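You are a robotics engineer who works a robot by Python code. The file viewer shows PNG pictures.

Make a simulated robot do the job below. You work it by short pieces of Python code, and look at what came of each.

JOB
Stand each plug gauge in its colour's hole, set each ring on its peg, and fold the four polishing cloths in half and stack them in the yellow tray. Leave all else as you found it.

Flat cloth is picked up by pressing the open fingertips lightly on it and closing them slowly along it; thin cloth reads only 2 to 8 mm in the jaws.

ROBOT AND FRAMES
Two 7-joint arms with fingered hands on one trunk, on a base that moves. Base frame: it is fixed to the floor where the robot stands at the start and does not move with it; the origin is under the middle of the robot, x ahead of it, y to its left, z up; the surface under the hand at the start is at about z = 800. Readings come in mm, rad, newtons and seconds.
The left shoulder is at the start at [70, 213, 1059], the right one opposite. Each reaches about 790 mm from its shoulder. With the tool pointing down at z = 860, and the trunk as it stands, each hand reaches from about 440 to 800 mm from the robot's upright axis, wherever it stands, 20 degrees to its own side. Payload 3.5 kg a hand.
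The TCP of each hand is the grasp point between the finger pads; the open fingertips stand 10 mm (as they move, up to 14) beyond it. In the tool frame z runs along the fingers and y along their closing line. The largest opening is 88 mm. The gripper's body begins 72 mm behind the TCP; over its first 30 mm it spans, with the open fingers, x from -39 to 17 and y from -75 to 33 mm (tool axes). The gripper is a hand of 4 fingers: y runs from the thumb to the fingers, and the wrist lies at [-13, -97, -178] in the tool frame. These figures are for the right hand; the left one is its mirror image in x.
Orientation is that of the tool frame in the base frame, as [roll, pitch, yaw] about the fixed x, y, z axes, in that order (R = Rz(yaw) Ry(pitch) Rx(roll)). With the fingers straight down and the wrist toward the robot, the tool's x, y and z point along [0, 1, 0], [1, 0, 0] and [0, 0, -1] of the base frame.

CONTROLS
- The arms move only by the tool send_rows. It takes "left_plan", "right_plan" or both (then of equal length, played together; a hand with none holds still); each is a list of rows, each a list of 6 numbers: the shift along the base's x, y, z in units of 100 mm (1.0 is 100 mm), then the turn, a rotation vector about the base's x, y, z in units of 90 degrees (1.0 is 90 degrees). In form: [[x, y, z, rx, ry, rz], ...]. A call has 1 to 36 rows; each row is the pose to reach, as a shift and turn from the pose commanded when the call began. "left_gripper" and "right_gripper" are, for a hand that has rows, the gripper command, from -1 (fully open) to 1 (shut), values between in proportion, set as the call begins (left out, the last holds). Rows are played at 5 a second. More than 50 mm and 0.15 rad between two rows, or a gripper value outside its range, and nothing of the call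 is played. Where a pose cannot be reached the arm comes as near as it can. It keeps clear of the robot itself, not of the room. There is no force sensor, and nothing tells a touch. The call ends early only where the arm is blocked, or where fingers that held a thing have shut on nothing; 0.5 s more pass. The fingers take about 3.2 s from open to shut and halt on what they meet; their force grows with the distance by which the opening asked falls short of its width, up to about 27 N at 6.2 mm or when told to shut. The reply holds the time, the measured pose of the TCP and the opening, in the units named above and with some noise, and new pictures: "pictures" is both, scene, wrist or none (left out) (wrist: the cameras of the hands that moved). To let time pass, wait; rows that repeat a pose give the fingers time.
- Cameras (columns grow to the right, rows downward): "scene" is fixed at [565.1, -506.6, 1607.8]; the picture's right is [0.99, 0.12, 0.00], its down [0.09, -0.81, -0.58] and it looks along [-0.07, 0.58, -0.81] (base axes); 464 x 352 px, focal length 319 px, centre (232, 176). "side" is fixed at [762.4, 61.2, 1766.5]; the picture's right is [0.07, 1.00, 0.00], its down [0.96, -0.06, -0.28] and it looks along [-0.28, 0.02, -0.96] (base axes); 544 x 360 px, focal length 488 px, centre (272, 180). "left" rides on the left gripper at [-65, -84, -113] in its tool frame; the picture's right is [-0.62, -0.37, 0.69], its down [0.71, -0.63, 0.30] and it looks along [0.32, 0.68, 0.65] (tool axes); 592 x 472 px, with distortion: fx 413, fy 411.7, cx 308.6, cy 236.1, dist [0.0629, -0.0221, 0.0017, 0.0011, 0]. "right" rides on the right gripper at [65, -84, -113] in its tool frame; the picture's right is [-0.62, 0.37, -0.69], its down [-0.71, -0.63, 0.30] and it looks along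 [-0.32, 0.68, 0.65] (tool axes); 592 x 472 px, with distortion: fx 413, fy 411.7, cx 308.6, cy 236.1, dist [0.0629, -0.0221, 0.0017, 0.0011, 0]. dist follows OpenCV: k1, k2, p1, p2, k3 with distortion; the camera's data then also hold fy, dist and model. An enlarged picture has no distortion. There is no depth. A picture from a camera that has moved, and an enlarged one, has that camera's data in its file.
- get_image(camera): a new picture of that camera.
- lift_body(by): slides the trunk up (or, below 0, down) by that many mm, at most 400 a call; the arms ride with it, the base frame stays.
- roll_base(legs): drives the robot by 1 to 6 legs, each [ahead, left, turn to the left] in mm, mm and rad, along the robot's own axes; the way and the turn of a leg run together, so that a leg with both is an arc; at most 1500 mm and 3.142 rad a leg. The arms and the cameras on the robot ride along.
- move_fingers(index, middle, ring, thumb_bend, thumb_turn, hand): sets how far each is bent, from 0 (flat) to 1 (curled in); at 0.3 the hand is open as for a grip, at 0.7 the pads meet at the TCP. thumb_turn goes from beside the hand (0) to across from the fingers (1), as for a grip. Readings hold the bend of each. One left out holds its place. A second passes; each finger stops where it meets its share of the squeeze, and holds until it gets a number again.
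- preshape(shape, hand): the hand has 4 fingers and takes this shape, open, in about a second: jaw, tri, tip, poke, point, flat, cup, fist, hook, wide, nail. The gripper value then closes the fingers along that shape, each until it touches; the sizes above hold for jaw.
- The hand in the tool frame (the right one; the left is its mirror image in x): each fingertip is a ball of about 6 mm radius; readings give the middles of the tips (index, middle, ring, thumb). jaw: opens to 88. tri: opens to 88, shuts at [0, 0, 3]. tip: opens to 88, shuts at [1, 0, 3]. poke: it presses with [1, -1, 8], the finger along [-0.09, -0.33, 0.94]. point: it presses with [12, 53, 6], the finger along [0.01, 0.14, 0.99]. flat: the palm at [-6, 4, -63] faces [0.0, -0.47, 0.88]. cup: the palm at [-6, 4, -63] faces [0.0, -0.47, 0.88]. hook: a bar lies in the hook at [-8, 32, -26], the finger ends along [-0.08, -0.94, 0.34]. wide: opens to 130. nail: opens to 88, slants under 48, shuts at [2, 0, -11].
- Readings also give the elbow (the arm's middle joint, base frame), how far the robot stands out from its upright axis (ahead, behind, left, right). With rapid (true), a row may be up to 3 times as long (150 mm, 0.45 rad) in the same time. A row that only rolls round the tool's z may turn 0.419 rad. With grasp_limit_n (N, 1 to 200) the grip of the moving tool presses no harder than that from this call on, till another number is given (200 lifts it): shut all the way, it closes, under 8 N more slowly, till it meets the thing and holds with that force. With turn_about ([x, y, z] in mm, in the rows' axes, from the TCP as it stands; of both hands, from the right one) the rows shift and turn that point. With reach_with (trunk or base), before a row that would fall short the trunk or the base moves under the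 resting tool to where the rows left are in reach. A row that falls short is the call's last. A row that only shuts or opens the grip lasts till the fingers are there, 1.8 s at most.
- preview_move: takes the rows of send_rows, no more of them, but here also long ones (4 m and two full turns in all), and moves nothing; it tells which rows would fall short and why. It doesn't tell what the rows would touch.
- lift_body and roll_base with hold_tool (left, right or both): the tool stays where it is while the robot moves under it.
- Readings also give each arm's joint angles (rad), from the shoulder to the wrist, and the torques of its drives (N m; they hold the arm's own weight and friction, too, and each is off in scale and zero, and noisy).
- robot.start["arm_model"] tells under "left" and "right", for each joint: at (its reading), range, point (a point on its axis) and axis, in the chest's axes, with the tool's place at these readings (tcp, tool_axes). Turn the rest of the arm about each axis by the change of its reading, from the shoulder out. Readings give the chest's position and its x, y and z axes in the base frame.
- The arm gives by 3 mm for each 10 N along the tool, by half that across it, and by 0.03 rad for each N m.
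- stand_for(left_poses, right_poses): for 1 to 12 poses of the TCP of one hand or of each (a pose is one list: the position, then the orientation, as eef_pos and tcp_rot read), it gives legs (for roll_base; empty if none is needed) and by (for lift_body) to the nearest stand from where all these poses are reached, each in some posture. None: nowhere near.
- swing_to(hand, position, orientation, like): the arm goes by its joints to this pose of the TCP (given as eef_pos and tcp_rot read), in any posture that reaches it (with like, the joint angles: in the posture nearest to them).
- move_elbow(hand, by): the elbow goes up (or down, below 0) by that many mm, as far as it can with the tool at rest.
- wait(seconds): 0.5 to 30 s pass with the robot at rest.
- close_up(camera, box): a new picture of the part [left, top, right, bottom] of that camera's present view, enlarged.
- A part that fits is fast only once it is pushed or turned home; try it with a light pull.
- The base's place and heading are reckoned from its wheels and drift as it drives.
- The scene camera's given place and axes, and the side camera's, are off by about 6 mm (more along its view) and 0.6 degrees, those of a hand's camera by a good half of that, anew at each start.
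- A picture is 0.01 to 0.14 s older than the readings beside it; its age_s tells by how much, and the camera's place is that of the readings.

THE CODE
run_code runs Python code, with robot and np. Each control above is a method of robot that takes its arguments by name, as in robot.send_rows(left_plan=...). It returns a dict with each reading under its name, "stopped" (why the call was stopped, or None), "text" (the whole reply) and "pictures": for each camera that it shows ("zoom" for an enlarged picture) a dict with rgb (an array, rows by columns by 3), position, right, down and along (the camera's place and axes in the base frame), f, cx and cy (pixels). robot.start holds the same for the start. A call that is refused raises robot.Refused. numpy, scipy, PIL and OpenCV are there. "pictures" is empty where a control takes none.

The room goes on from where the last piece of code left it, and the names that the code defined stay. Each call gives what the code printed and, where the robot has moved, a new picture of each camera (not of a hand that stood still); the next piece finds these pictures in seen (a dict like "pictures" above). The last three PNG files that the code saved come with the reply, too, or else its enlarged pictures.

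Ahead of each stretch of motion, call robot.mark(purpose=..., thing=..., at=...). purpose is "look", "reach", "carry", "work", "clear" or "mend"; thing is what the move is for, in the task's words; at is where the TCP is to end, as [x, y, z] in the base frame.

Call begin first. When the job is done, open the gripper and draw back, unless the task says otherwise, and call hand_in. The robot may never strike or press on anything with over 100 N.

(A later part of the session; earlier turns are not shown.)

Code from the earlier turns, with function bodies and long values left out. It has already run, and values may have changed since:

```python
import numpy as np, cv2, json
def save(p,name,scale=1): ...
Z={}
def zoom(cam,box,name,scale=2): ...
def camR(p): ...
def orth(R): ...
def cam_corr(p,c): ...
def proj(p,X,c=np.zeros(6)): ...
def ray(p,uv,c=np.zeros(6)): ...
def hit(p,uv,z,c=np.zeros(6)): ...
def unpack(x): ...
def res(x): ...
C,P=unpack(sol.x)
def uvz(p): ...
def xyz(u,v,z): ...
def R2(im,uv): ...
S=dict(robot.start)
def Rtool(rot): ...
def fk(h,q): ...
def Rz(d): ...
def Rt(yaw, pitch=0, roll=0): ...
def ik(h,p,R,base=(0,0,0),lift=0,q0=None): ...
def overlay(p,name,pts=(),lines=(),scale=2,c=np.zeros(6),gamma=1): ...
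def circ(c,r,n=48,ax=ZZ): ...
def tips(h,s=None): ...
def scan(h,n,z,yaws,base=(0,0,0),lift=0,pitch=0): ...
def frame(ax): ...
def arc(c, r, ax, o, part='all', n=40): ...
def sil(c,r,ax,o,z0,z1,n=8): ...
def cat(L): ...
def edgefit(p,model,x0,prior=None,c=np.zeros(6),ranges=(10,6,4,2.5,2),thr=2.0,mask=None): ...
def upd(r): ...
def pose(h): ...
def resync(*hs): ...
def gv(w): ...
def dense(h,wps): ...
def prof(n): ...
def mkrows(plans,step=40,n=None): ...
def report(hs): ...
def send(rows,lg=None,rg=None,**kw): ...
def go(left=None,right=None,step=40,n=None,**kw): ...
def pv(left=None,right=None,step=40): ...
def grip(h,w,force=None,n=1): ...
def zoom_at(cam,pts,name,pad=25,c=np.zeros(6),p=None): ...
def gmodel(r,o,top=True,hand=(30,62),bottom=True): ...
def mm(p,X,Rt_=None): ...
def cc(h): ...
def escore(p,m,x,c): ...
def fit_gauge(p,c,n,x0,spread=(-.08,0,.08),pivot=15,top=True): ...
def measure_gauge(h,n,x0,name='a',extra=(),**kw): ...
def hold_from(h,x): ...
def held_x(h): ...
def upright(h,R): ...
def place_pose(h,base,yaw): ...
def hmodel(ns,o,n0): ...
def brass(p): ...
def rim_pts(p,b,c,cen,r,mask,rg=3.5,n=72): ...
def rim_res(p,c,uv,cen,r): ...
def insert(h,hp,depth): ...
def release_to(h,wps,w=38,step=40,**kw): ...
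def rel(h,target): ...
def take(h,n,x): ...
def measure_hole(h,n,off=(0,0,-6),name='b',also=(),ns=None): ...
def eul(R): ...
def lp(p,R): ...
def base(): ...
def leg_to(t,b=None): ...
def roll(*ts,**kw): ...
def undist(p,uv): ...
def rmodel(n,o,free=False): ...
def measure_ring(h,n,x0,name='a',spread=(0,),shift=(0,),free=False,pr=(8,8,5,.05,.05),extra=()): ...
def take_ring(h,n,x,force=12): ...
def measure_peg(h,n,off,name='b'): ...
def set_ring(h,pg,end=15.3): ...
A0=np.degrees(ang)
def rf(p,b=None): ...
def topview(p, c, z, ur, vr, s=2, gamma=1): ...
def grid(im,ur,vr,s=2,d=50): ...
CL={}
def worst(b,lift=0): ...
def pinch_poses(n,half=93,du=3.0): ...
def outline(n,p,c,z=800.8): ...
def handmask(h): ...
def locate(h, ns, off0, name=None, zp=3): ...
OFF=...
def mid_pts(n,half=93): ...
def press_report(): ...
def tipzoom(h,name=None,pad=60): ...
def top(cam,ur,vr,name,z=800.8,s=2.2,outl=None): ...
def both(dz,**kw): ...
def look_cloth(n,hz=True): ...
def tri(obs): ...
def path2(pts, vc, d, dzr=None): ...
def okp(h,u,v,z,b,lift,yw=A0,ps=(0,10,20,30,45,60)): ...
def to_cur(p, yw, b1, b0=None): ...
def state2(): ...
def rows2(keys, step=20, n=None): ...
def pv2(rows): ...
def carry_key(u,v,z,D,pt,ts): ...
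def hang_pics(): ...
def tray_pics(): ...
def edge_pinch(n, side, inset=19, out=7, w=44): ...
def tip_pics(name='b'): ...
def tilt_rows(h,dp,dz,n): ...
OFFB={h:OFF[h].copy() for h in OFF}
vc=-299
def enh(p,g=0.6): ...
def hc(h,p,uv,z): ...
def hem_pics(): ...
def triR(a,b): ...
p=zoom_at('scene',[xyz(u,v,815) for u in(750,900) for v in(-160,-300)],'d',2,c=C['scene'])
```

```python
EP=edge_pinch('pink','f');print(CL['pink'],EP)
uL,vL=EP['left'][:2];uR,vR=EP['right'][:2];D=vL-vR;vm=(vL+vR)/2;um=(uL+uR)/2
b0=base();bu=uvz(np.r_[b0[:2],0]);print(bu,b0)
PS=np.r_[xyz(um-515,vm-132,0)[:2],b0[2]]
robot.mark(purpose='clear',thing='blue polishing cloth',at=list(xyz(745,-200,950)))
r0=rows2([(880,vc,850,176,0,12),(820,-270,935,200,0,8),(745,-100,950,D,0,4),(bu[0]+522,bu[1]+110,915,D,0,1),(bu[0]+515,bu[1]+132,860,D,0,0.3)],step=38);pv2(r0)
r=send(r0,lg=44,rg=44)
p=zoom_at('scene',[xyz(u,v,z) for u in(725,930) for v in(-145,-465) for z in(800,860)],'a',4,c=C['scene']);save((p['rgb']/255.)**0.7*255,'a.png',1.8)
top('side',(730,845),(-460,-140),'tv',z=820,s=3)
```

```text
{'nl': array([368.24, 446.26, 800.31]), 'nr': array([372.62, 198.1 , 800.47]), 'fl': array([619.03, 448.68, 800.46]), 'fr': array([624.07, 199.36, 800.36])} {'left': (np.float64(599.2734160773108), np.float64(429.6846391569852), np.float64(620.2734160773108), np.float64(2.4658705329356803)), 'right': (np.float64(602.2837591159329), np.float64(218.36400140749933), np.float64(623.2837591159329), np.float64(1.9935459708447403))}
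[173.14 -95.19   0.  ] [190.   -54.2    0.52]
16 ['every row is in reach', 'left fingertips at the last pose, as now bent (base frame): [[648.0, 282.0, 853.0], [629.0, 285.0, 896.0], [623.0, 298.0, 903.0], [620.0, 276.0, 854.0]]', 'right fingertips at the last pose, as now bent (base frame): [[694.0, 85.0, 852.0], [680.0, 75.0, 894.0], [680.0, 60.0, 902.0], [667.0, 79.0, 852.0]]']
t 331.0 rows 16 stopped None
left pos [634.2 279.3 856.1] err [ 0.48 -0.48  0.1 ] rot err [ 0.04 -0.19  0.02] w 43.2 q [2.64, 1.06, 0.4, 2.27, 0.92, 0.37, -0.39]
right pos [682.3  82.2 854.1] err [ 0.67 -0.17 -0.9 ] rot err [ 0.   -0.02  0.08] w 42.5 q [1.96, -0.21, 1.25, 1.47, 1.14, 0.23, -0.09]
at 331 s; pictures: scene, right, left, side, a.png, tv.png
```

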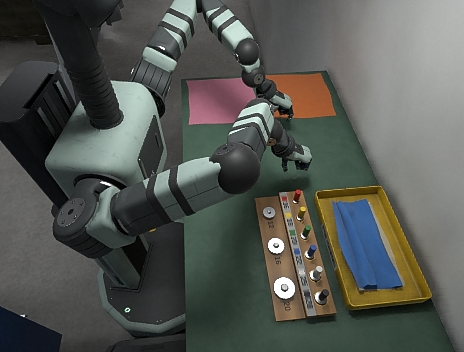

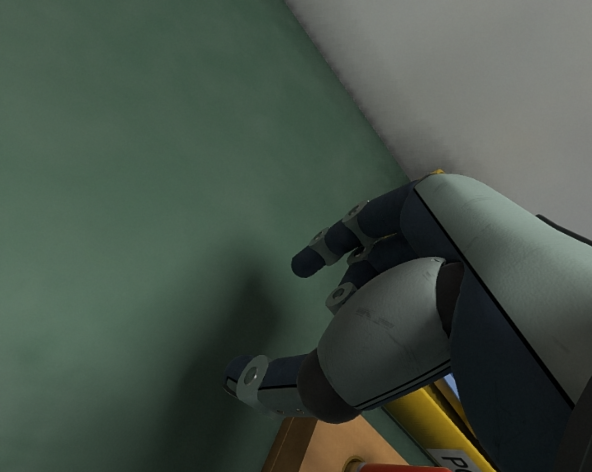

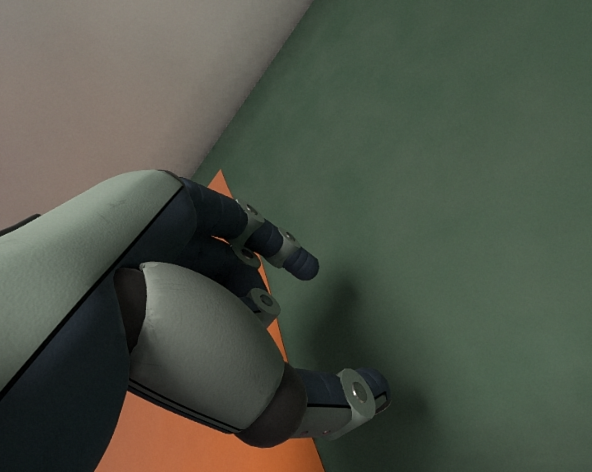

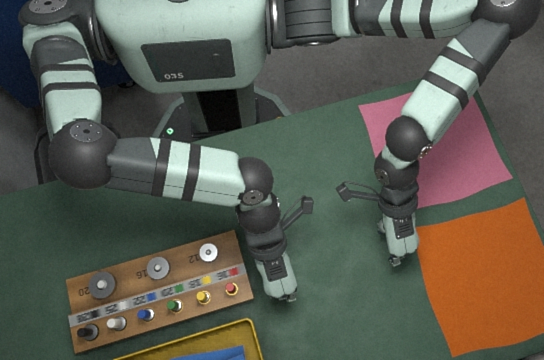

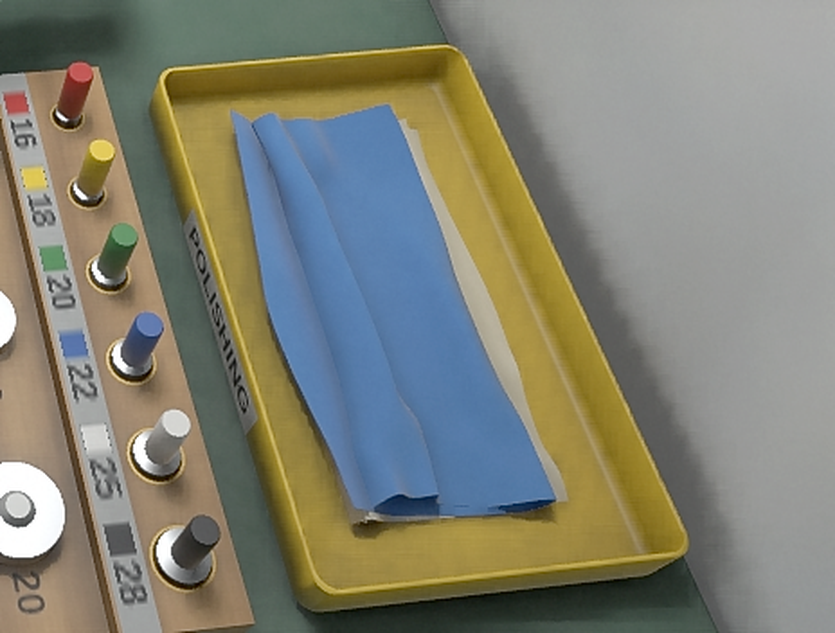

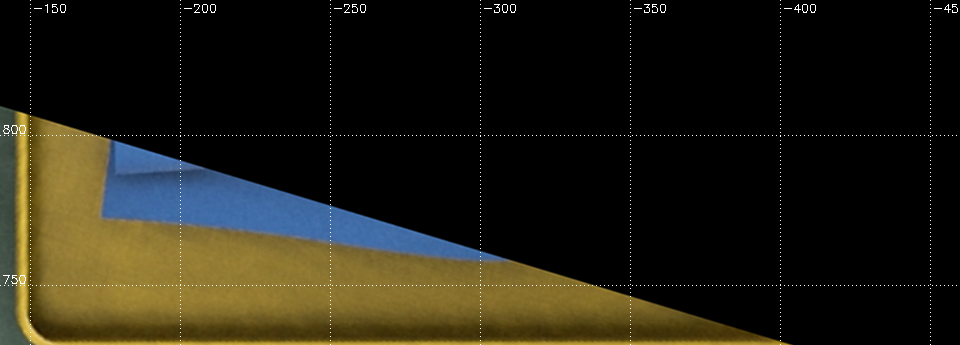

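```python
robot.mark(purpose='mend',thing='blue polishing cloth',at=list(xyz(797,-300,832)))
h='right';Rp=Rt(A0,12)
W=[(xyz(715,-110,925)+OFF[h],Rt(A0,4)),(xyz(785,-250,915)+OFF[h],Rt(A0,10)),(xyz(803,-298,858)+OFF[h],Rp)]
pv(right=W)
r=go(right=W,step=34)
p=robot.close_up(camera='right',box=[0,100,400,472])['pictures']['zoom'];Z['rz']=p;save(enh(p,0.8),'b.png',1.8)
p=zoom_at('scene',[xyz(u,v,815) for u in(750,900) for v in(-165,-435)],'c',2,c=C['scene']);save(enh(p),'c.png',1.8)
```

```text
every row is in reach
right fingertips at the last pose, as now bent (base frame): [[871.0, -110.0, 855.0], [836.0, -125.0, 890.0], [834.0, -140.0, 897.0], [818.0, -122.0, 845.0]]
t 333.8 rows 12 stopped None
right pos [ 844.8 -116.6  852.2] err [ 0.12 -1.19 -0.8 ] rot err [-0.14  0.37  0.31] w 42.5 q [1.89, 0.34, 1.03, 1.45, 0.65, 0.32, -0.7]
at 334 s; pictures: scene, right, side, b.png, c.png
```

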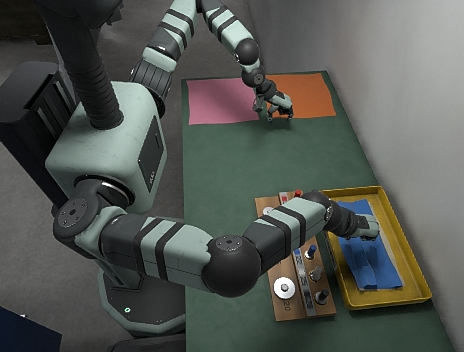

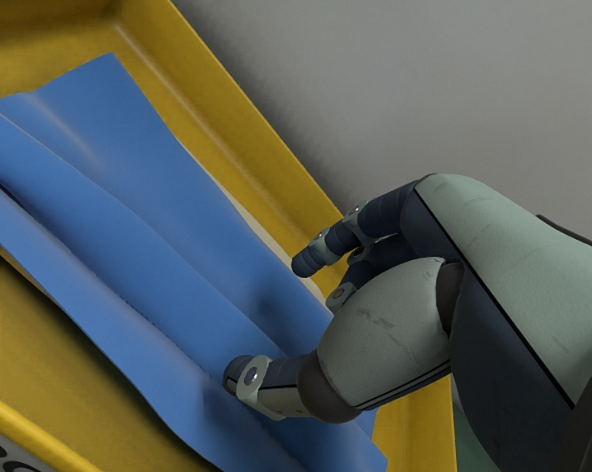

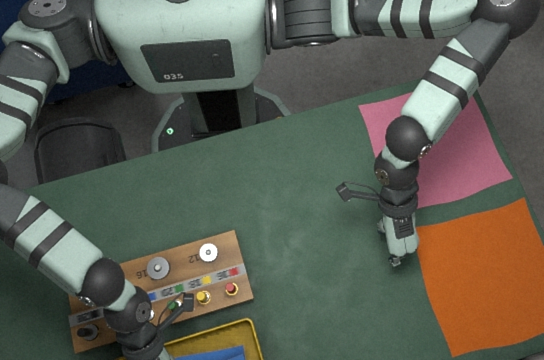

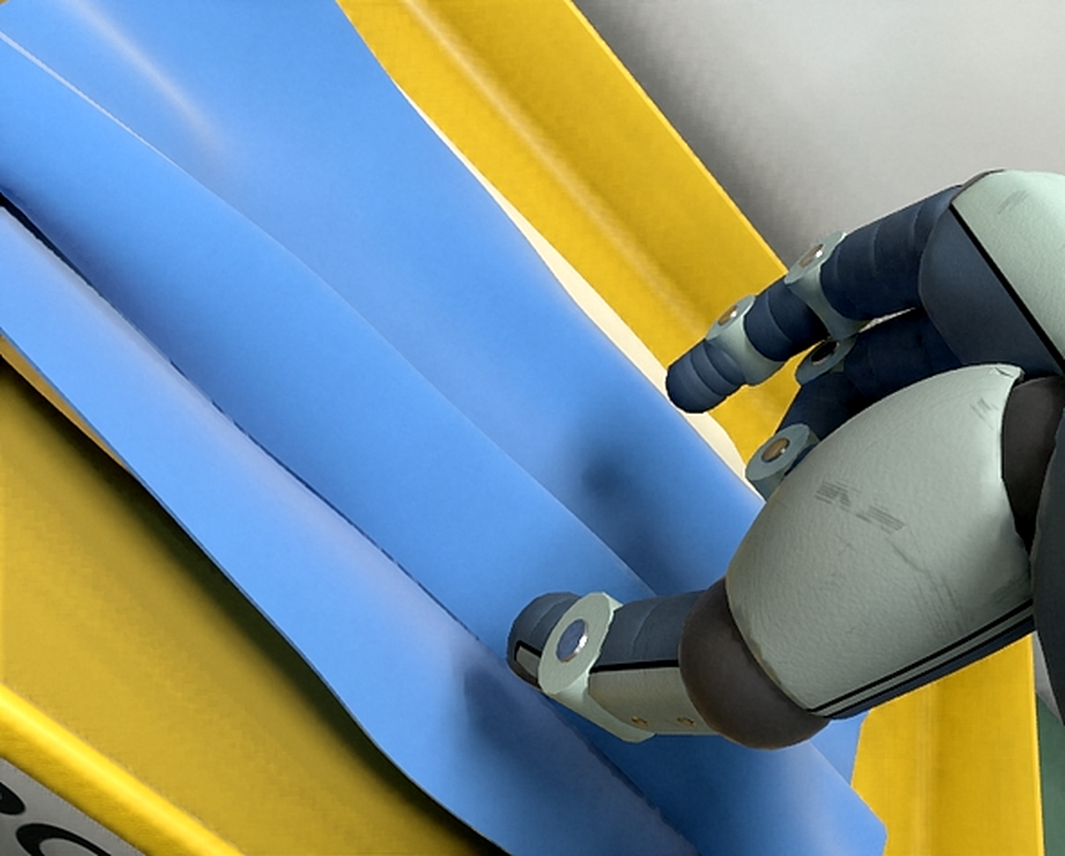

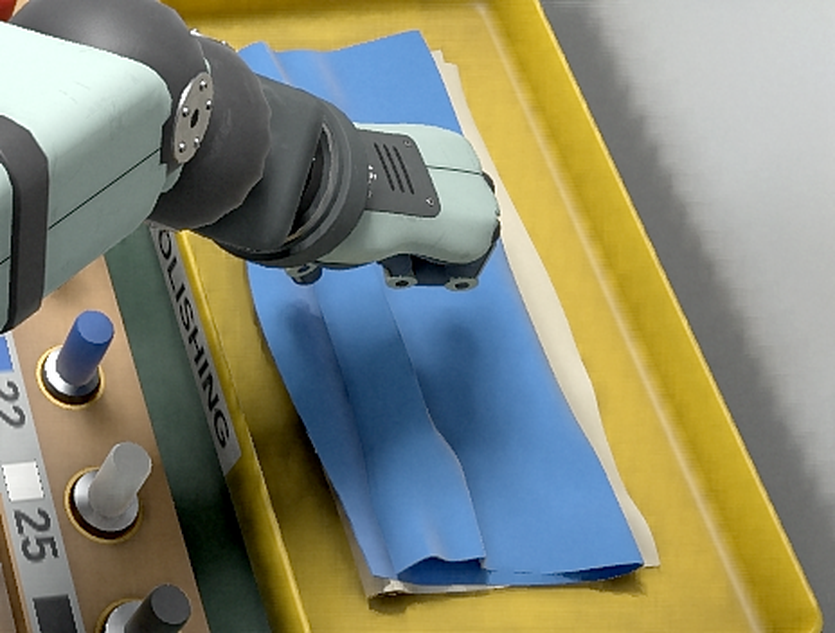

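```python
for nm,uv in [('edge',(175,365)),('edge',(380,550)),('edge',(480,640)),('edge',(650,810)),('low',(370,740)),('low',(480,840)),('crest',(450,405)),('crest',(640,585))]:
    print(nm,[hc('right',Z['rz'],np.array(uv)/1.8,z) for z in((812,817) if nm!='crest' else (820,828))])
for uv in [(318,290),(345,390),(368,490)]: print('scene edge',[uvz(hit(Z['c'],np.array(uv)/1.8,z,C['scene'])) for z in(812,817)])
for uv in [(385,270),(410,360)]: print('scene crest',[uvz(hit(Z['c'],np.array(uv)/1.8,z,C['scene'])) for z in(820,828)])
print(uvz(tips('right')[3]-OFF['right']))
```

```text
edge [array([ 793.32, -235.92,  812.  ]), array([ 789.87, -235.84,  817.  ])]
edge [array([ 792.85, -280.88,  812.  ]), array([ 789.42, -279.23,  817.  ])]
edge [array([ 792.63, -305.91,  812.  ]), array([ 789.2 , -303.39,  817.  ])]
edge [array([ 789.43, -355.52,  812.  ]), array([ 786.11, -351.26,  817.  ])]
low [array([ 766.75, -296.7 ,  812.  ]), array([ 764.22, -294.5 ,  817.  ])]
low [array([ 765.19, -322.41,  812.  ]), array([ 762.71, -319.31,  817.  ])]
crest [array([ 820.23, -273.81,  820.  ]), array([ 812.79, -271.44,  828.  ])]
crest [array([ 821.55, -329.28,  820.  ]), array([ 814.02, -323.63,  828.  ])]
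scene edge [array([ 791.32, -295.21,  812.  ]), array([ 789.08, -297.3 ,  817.  ])]
scene edge [array([ 788.08, -340.56,  812.  ]), array([ 785.86, -342.36,  817.  ])]
scene edge [array([ 783.41, -382.98,  812.  ]), array([ 781.22, -384.51,  817.  ])]
scene crest [array([ 819.68, -292.4 ,  820.  ]), array([ 815.77, -295.8 ,  828.  ])]
scene crest [array([ 816.15, -333.4 ,  820.  ]), array([ 812.27, -336.37,  828.  ])]
[ 776.12 -299.44  849.67]
at 334 s; pictures: none, as the robot has not moved
```

```python
r=go(right=[(xyz(829,-298,846)+OFF[h],Rp),(xyz(829,-298,832)+OFF[h],Rp)],n=4)
r=go(right=[(xyz(805,-298,832)+OFF[h],Rp)],n=5)
p=robot.close_up(camera='right',box=[0,100,400,472])['pictures']['zoom'];Z['rz']=p;save(enh(p,0.8),'b.png',1.8)
p=zoom_at('scene',[xyz(u,v,815) for u in(750,900) for v in(-165,-435)],'c',2,c=C['scene']);save(enh(p),'c.png',1.8)
```

```text
t 335.0 rows 4 stopped None
right pos [ 870.7 -109.6  826.3] err [ 0.67  0.01 -0.7 ] rot err [-0.14  0.37  0.31] w 42.5 q [1.81, 0.26, 1.0, 1.27, 0.57, 0.27, -0.74]
t 336.5 rows 5 stopped None
right pos [ 846.7 -115.1  826.5] err [ 0.07 -0.14 -0.5 ] rot err [-0.14  0.37  0.31] w 42.5 q [1.85, 0.33, 1.0, 1.42, 0.59, 0.34, -0.7]
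at 336 s; pictures: scene, right, side, b.png, c.png
```

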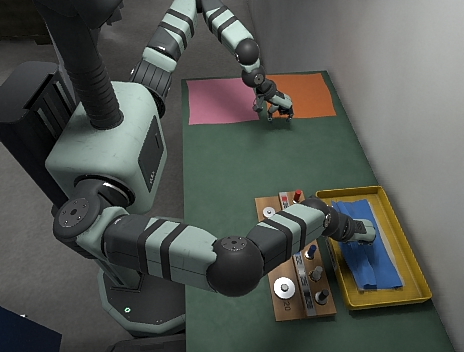

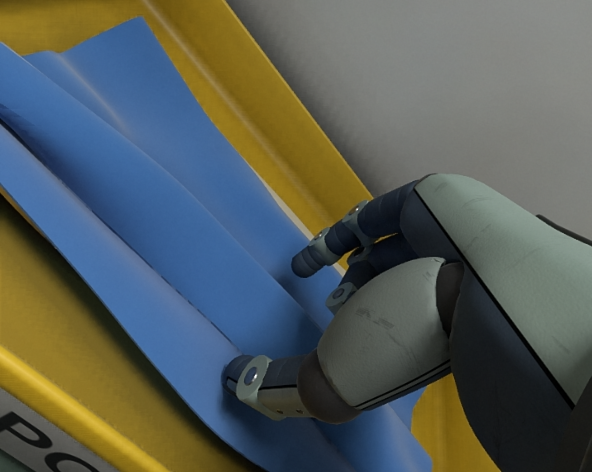

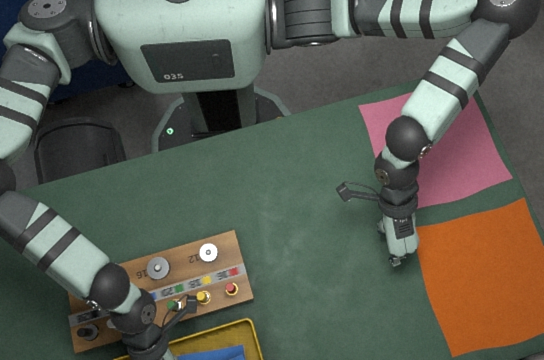

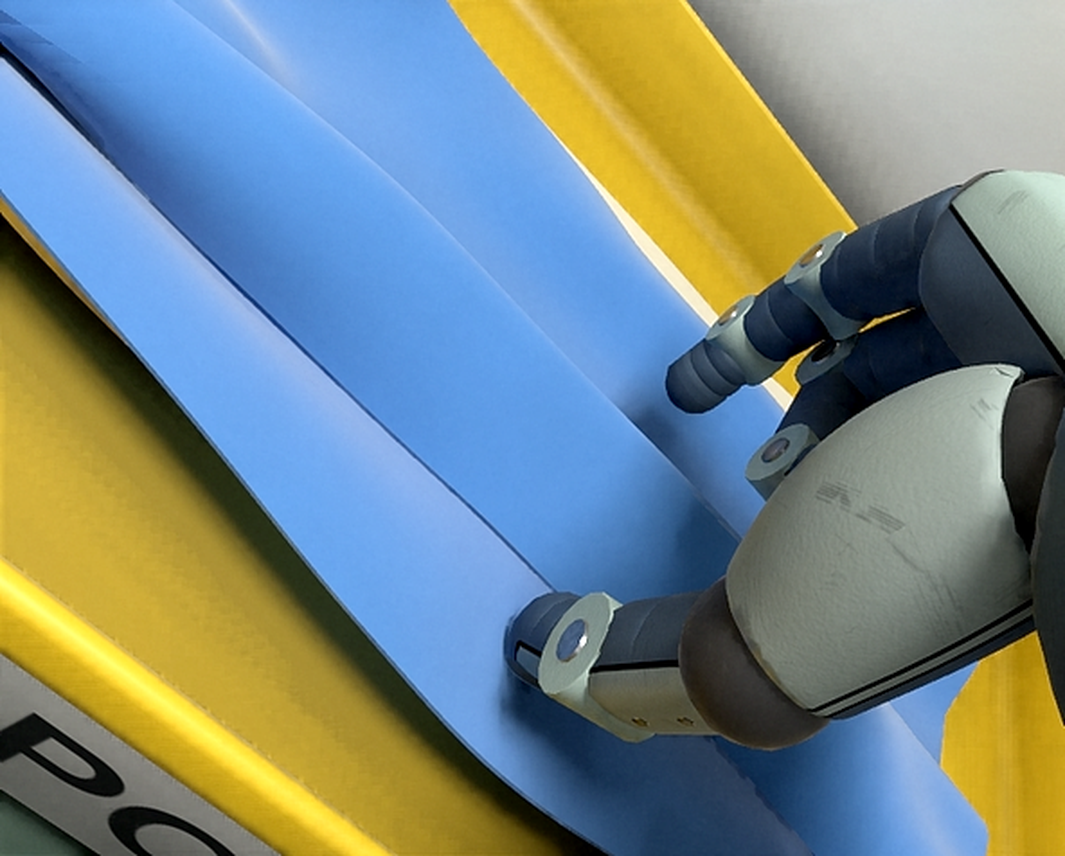

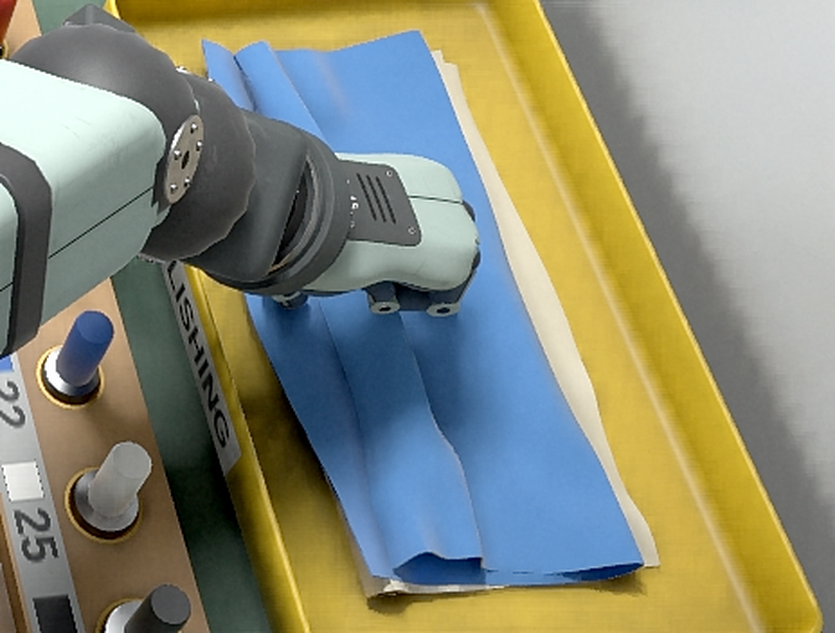

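```python
r=go(right=[(xyz(808,-298,846)+OFF[h],Rp),(xyz(824,-298,848)+OFF[h],Rt(A0,10)),(xyz(829,-298,838)+OFF[h],Rt(A0,9)),(xyz(829,-298,826)+OFF[h],Rt(A0,9))],step=10)
print(uvz(tips('right')[3]-OFF['right']),uvz(tips('right')[0]-OFF['right']),S['right_joint torques'])
p=robot.close_up(camera='right',box=[0,100,400,472])['pictures']['zoom'];Z['rz']=p;save(enh(p,0.8),'b.png',1.8)
```

```text
t 338.3 rows 8 stopped None
right pos [ 870.3 -110.1  820.2] err [ 0.27 -0.49 -0.8 ] rot err [0.08 0.16 0.25] w 42.5 q [1.8, 0.24, 1.02, 1.22, 0.61, 0.21, -0.76]
[ 802.1  -298.74  818.96] [ 856.13 -298.82  826.16] [17.28, 0.89, 5.34, -2.46, -0.77, 0.35, 0.12]
at 339 s; pictures: scene, right, side, b.png
```

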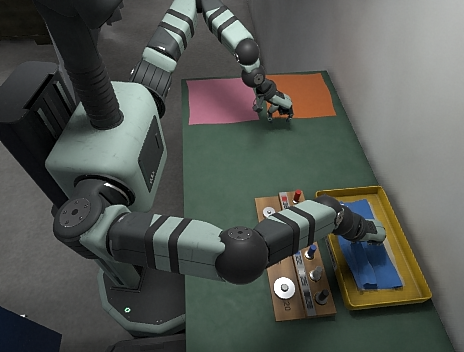

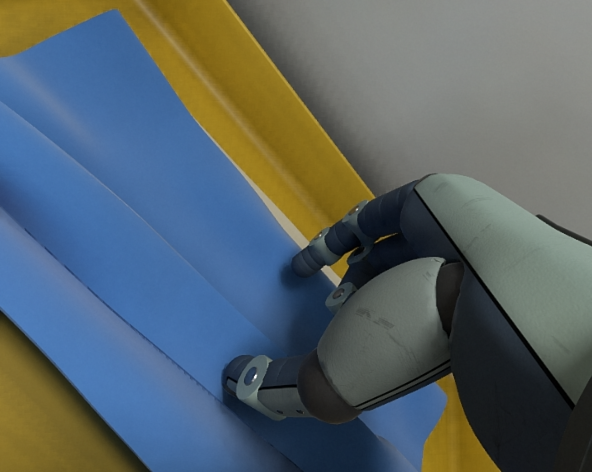

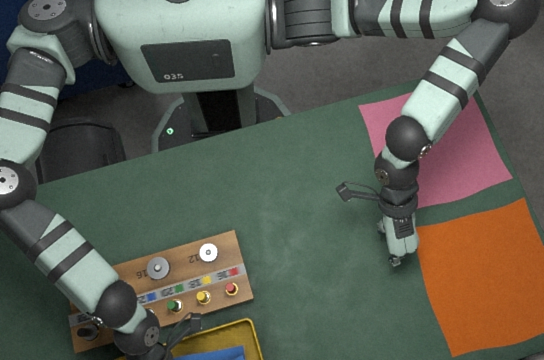

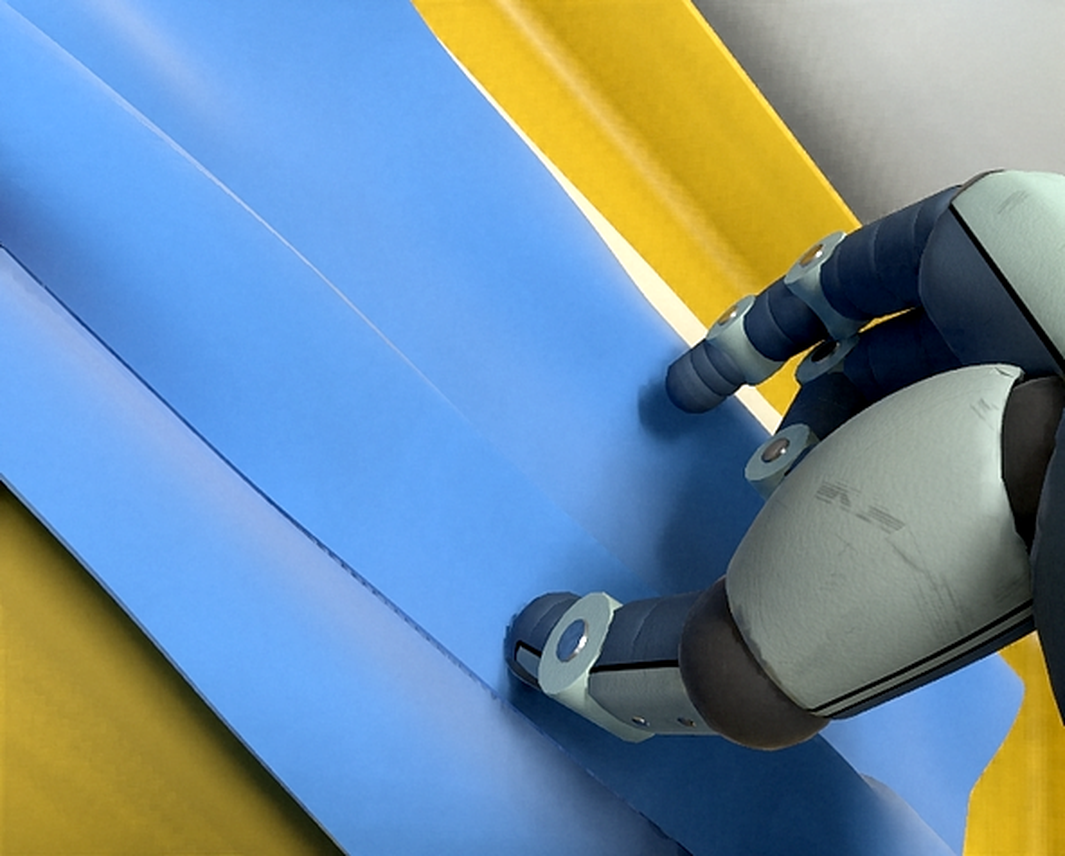

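```python
r=go(right=[(xyz(828.5,-298,824)+OFF[h],Rt(A0,9)),(xyz(817,-298,824.3)+OFF[h],Rt(A0,9))],n=5)
print(S['right_joint torques'])
p=robot.close_up(camera='right',box=[0,100,400,472])['pictures']['zoom'];Z['rz']=p;save(enh(p,0.8),'b.png',1.8)
for nm,uv in [('low',(330,840))]: pass
p=zoom_at('scene',[xyz(u,v,815) for u in(750,900) for v in(-165,-435)],'c',2,c=C['scene']);save(enh(p),'c.png',1.8)
```

```text
t 339.9 rows 5 stopped None
right pos [ 858.5 -112.9  819. ] err [ 0.17 -0.61 -0.3 ] rot err [0.08 0.16 0.14] w 42.5 q [1.81, 0.28, 1.01, 1.3, 0.61, 0.25, -0.73]
[17.08, 0.68, 5.46, -2.45, -0.61, 0.29, 0.16]
at 340 s; pictures: scene, right, side, b.png, c.png
```

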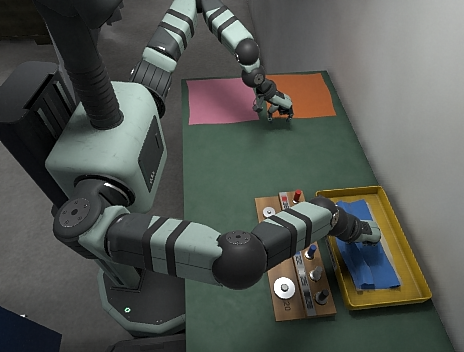

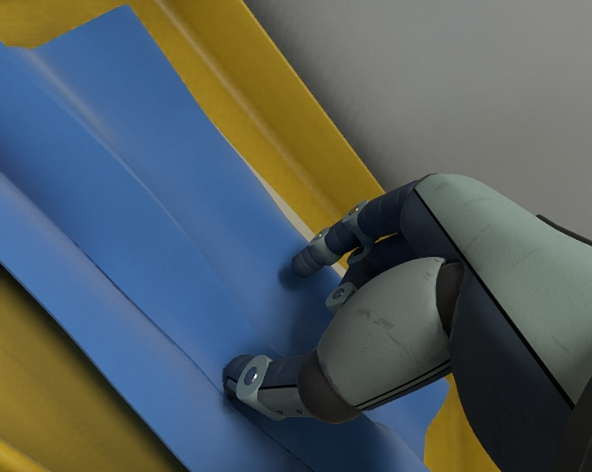

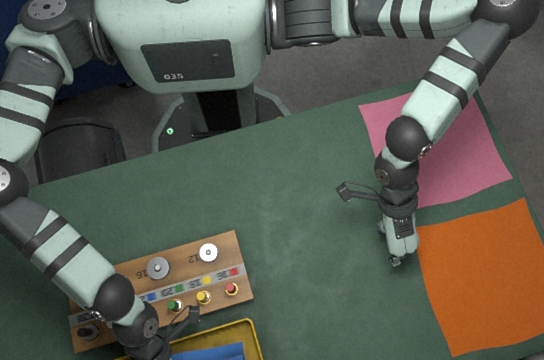

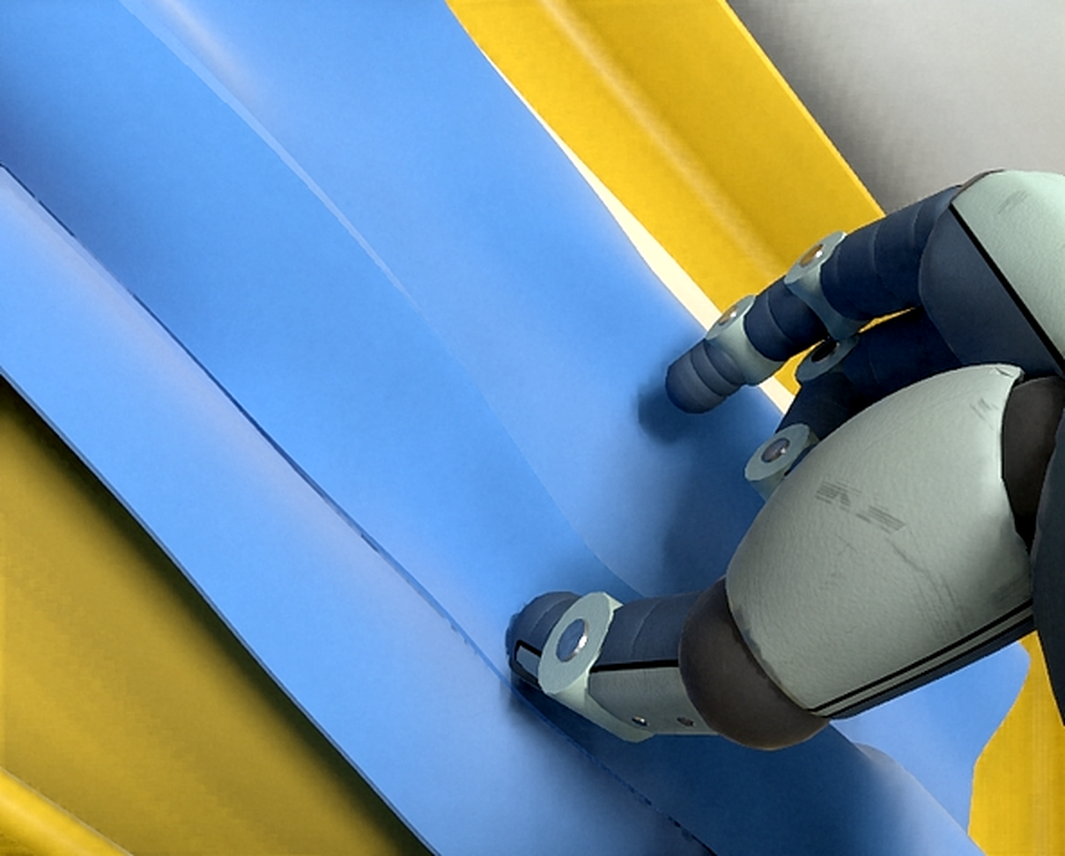

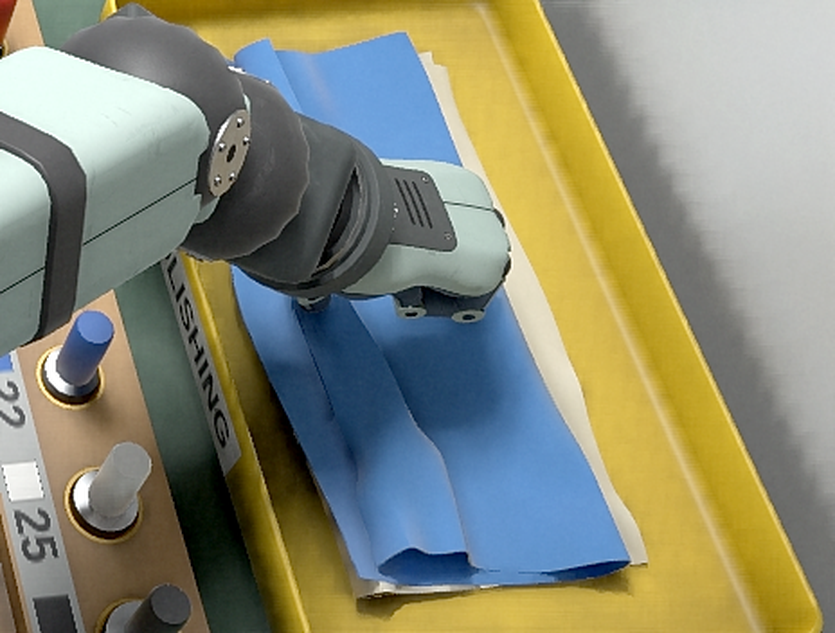

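```python
r=go(right=[(xyz(817,-298,827)+OFF[h],Rt(A0,9)),(xyz(805,-298,827.8)+OFF[h],Rt(A0,9))],n=5)
p=robot.close_up(camera='right',box=[0,100,400,472])['pictures']['zoom'];Z['rz']=p;save(enh(p,0.8),'b.png',1.8)
p=zoom_at('scene',[xyz(u,v,815) for u in(750,900) for v in(-165,-435)],'c',2,c=C['scene']);save(enh(p),'c.png',1.8)
```

```text
t 341.1 rows 5 stopped None
right pos [ 846.7 -114.9  822.6] err [ 0.07  0.06 -0.2 ] rot err [0.14 0.18 0.14] w 43.6 q [1.84, 0.31, 1.01, 1.37, 0.63, 0.28, -0.71]
at 341 s; pictures: scene, right, side, b.png, c.png
```

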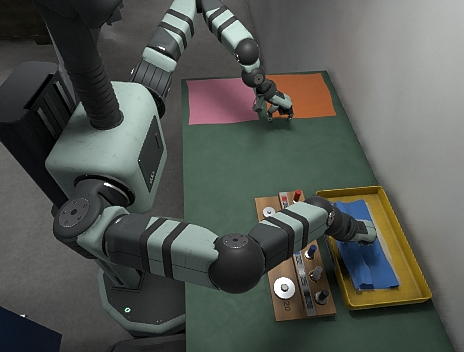

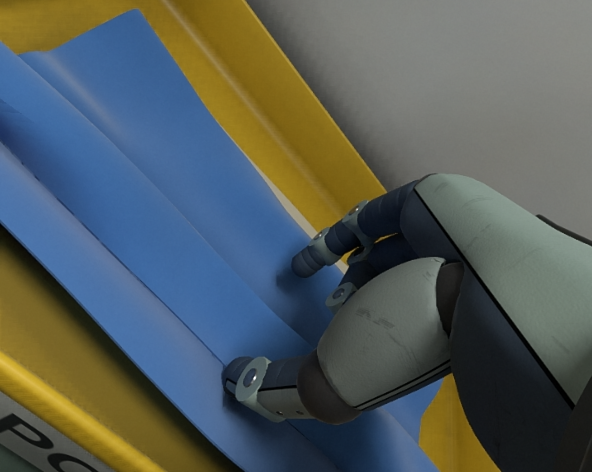

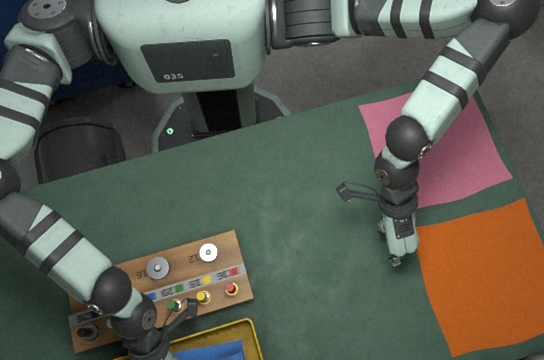

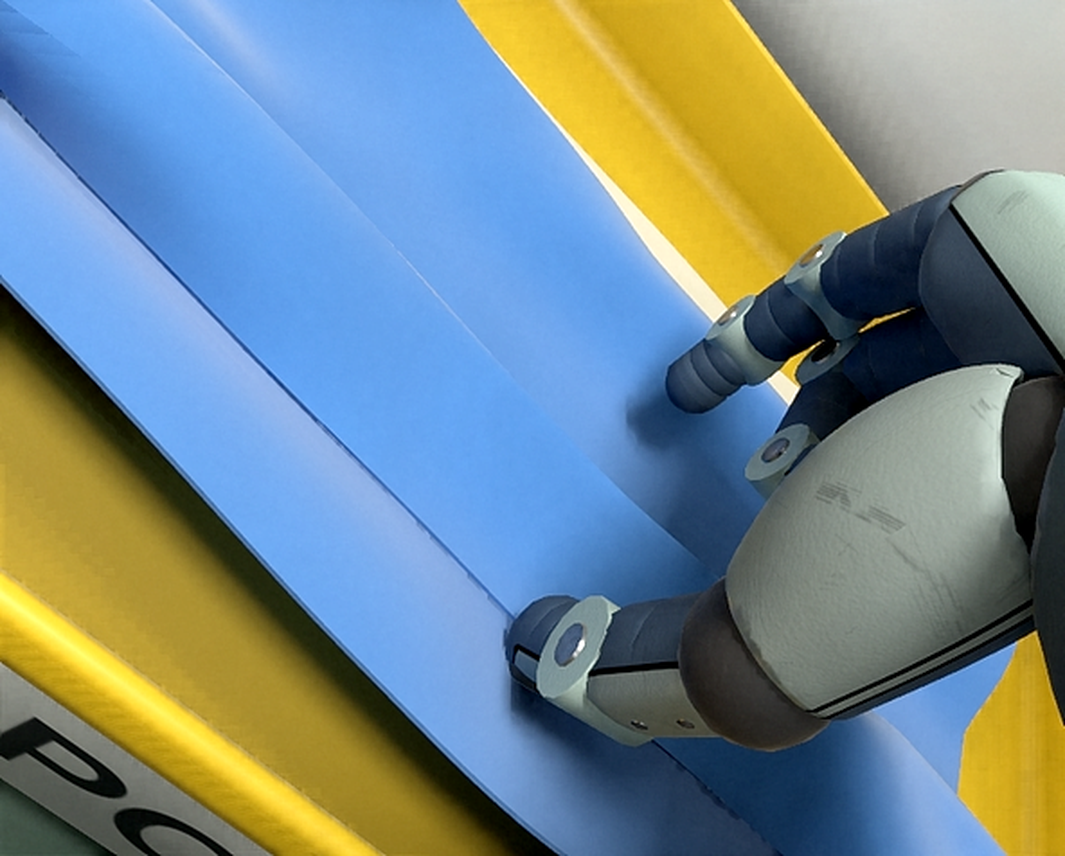

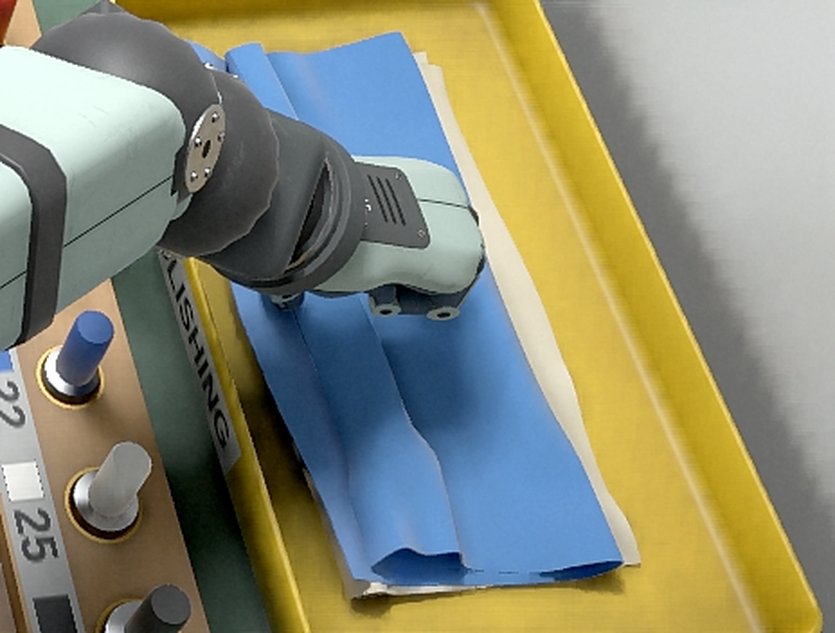

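```python
robot.mark(purpose='clear',thing='blue polishing cloth',at=list(xyz(688,-68,860)))
pr=xyz(bu[0]+515,bu[1]+132-D/2,860)+OFF[h]
r=go(right=[(xyz(806,-296,860)+OFF[h],Rt(A0,9)),(xyz(785,-245,920)+OFF[h],Rt(A0,7)),(xyz(715,-110,922)+OFF[h],Rt(A0,3)),(pr,Rt(A0,0.3))],step=38)
p=zoom_at('scene',[xyz(u,v,z) for u in(725,930) for v in(-145,-465) for z in(800,860)],'a',4,c=C['scene']);save((p['rgb']/255.)**0.7*255,'a.png',1.8)
robot.mark(purpose='reach',thing='pink polishing cloth',at=list(xyz(uR,vR,812)))
r=roll(tuple(PS))
print(state2())
o={h:locate(h,['pink','orange'],OFFB[h]) for h in OFF}
```

```text
t 344.1 rows 12 stopped None
right pos [681.9  82.  854. ] err [ 0.27 -0.37 -1.  ] rot err [-0.09 -0.1   0.14] w 43.7 q [1.97, -0.21, 1.24, 1.47, 1.13, 0.22, -0.09]
legs [[-146.83, 261.85, 0.0]] took 2.6 stopped None base [ 41.5 206.    0. ]
left pos [486.8 533.8 856. ] err [0. 0. 0.] rot err [0. 0. 0.] w 43.2 q [2.64, 1.06, 0.4, 2.27, 0.92, 0.38, -0.39]
right pos [534.2 336.3 854.6] err [0. 0. 0.] rot err [0. 0. 0.] w 43.7 q [1.97, -0.21, 1.24, 1.47, 1.13, 0.22, -0.09]
[601.28 317.2  859.8  211.3   -0.14]
right world offset [ 0.31 -1.61 -2.36] (u,v) [-0.05 -1.64] rot [0.1, 0.45, -0.32] (112, 135, 0.23)
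left world offset [ 3.92 -6.96  4.53] (u,v) [ 2.27 -7.66] rot [0.07, -0.01, -0.33] (93, 139, 0.25)
at 347 s; pictures: scene, right, left, side, a.png, rh.png, lh.png
```

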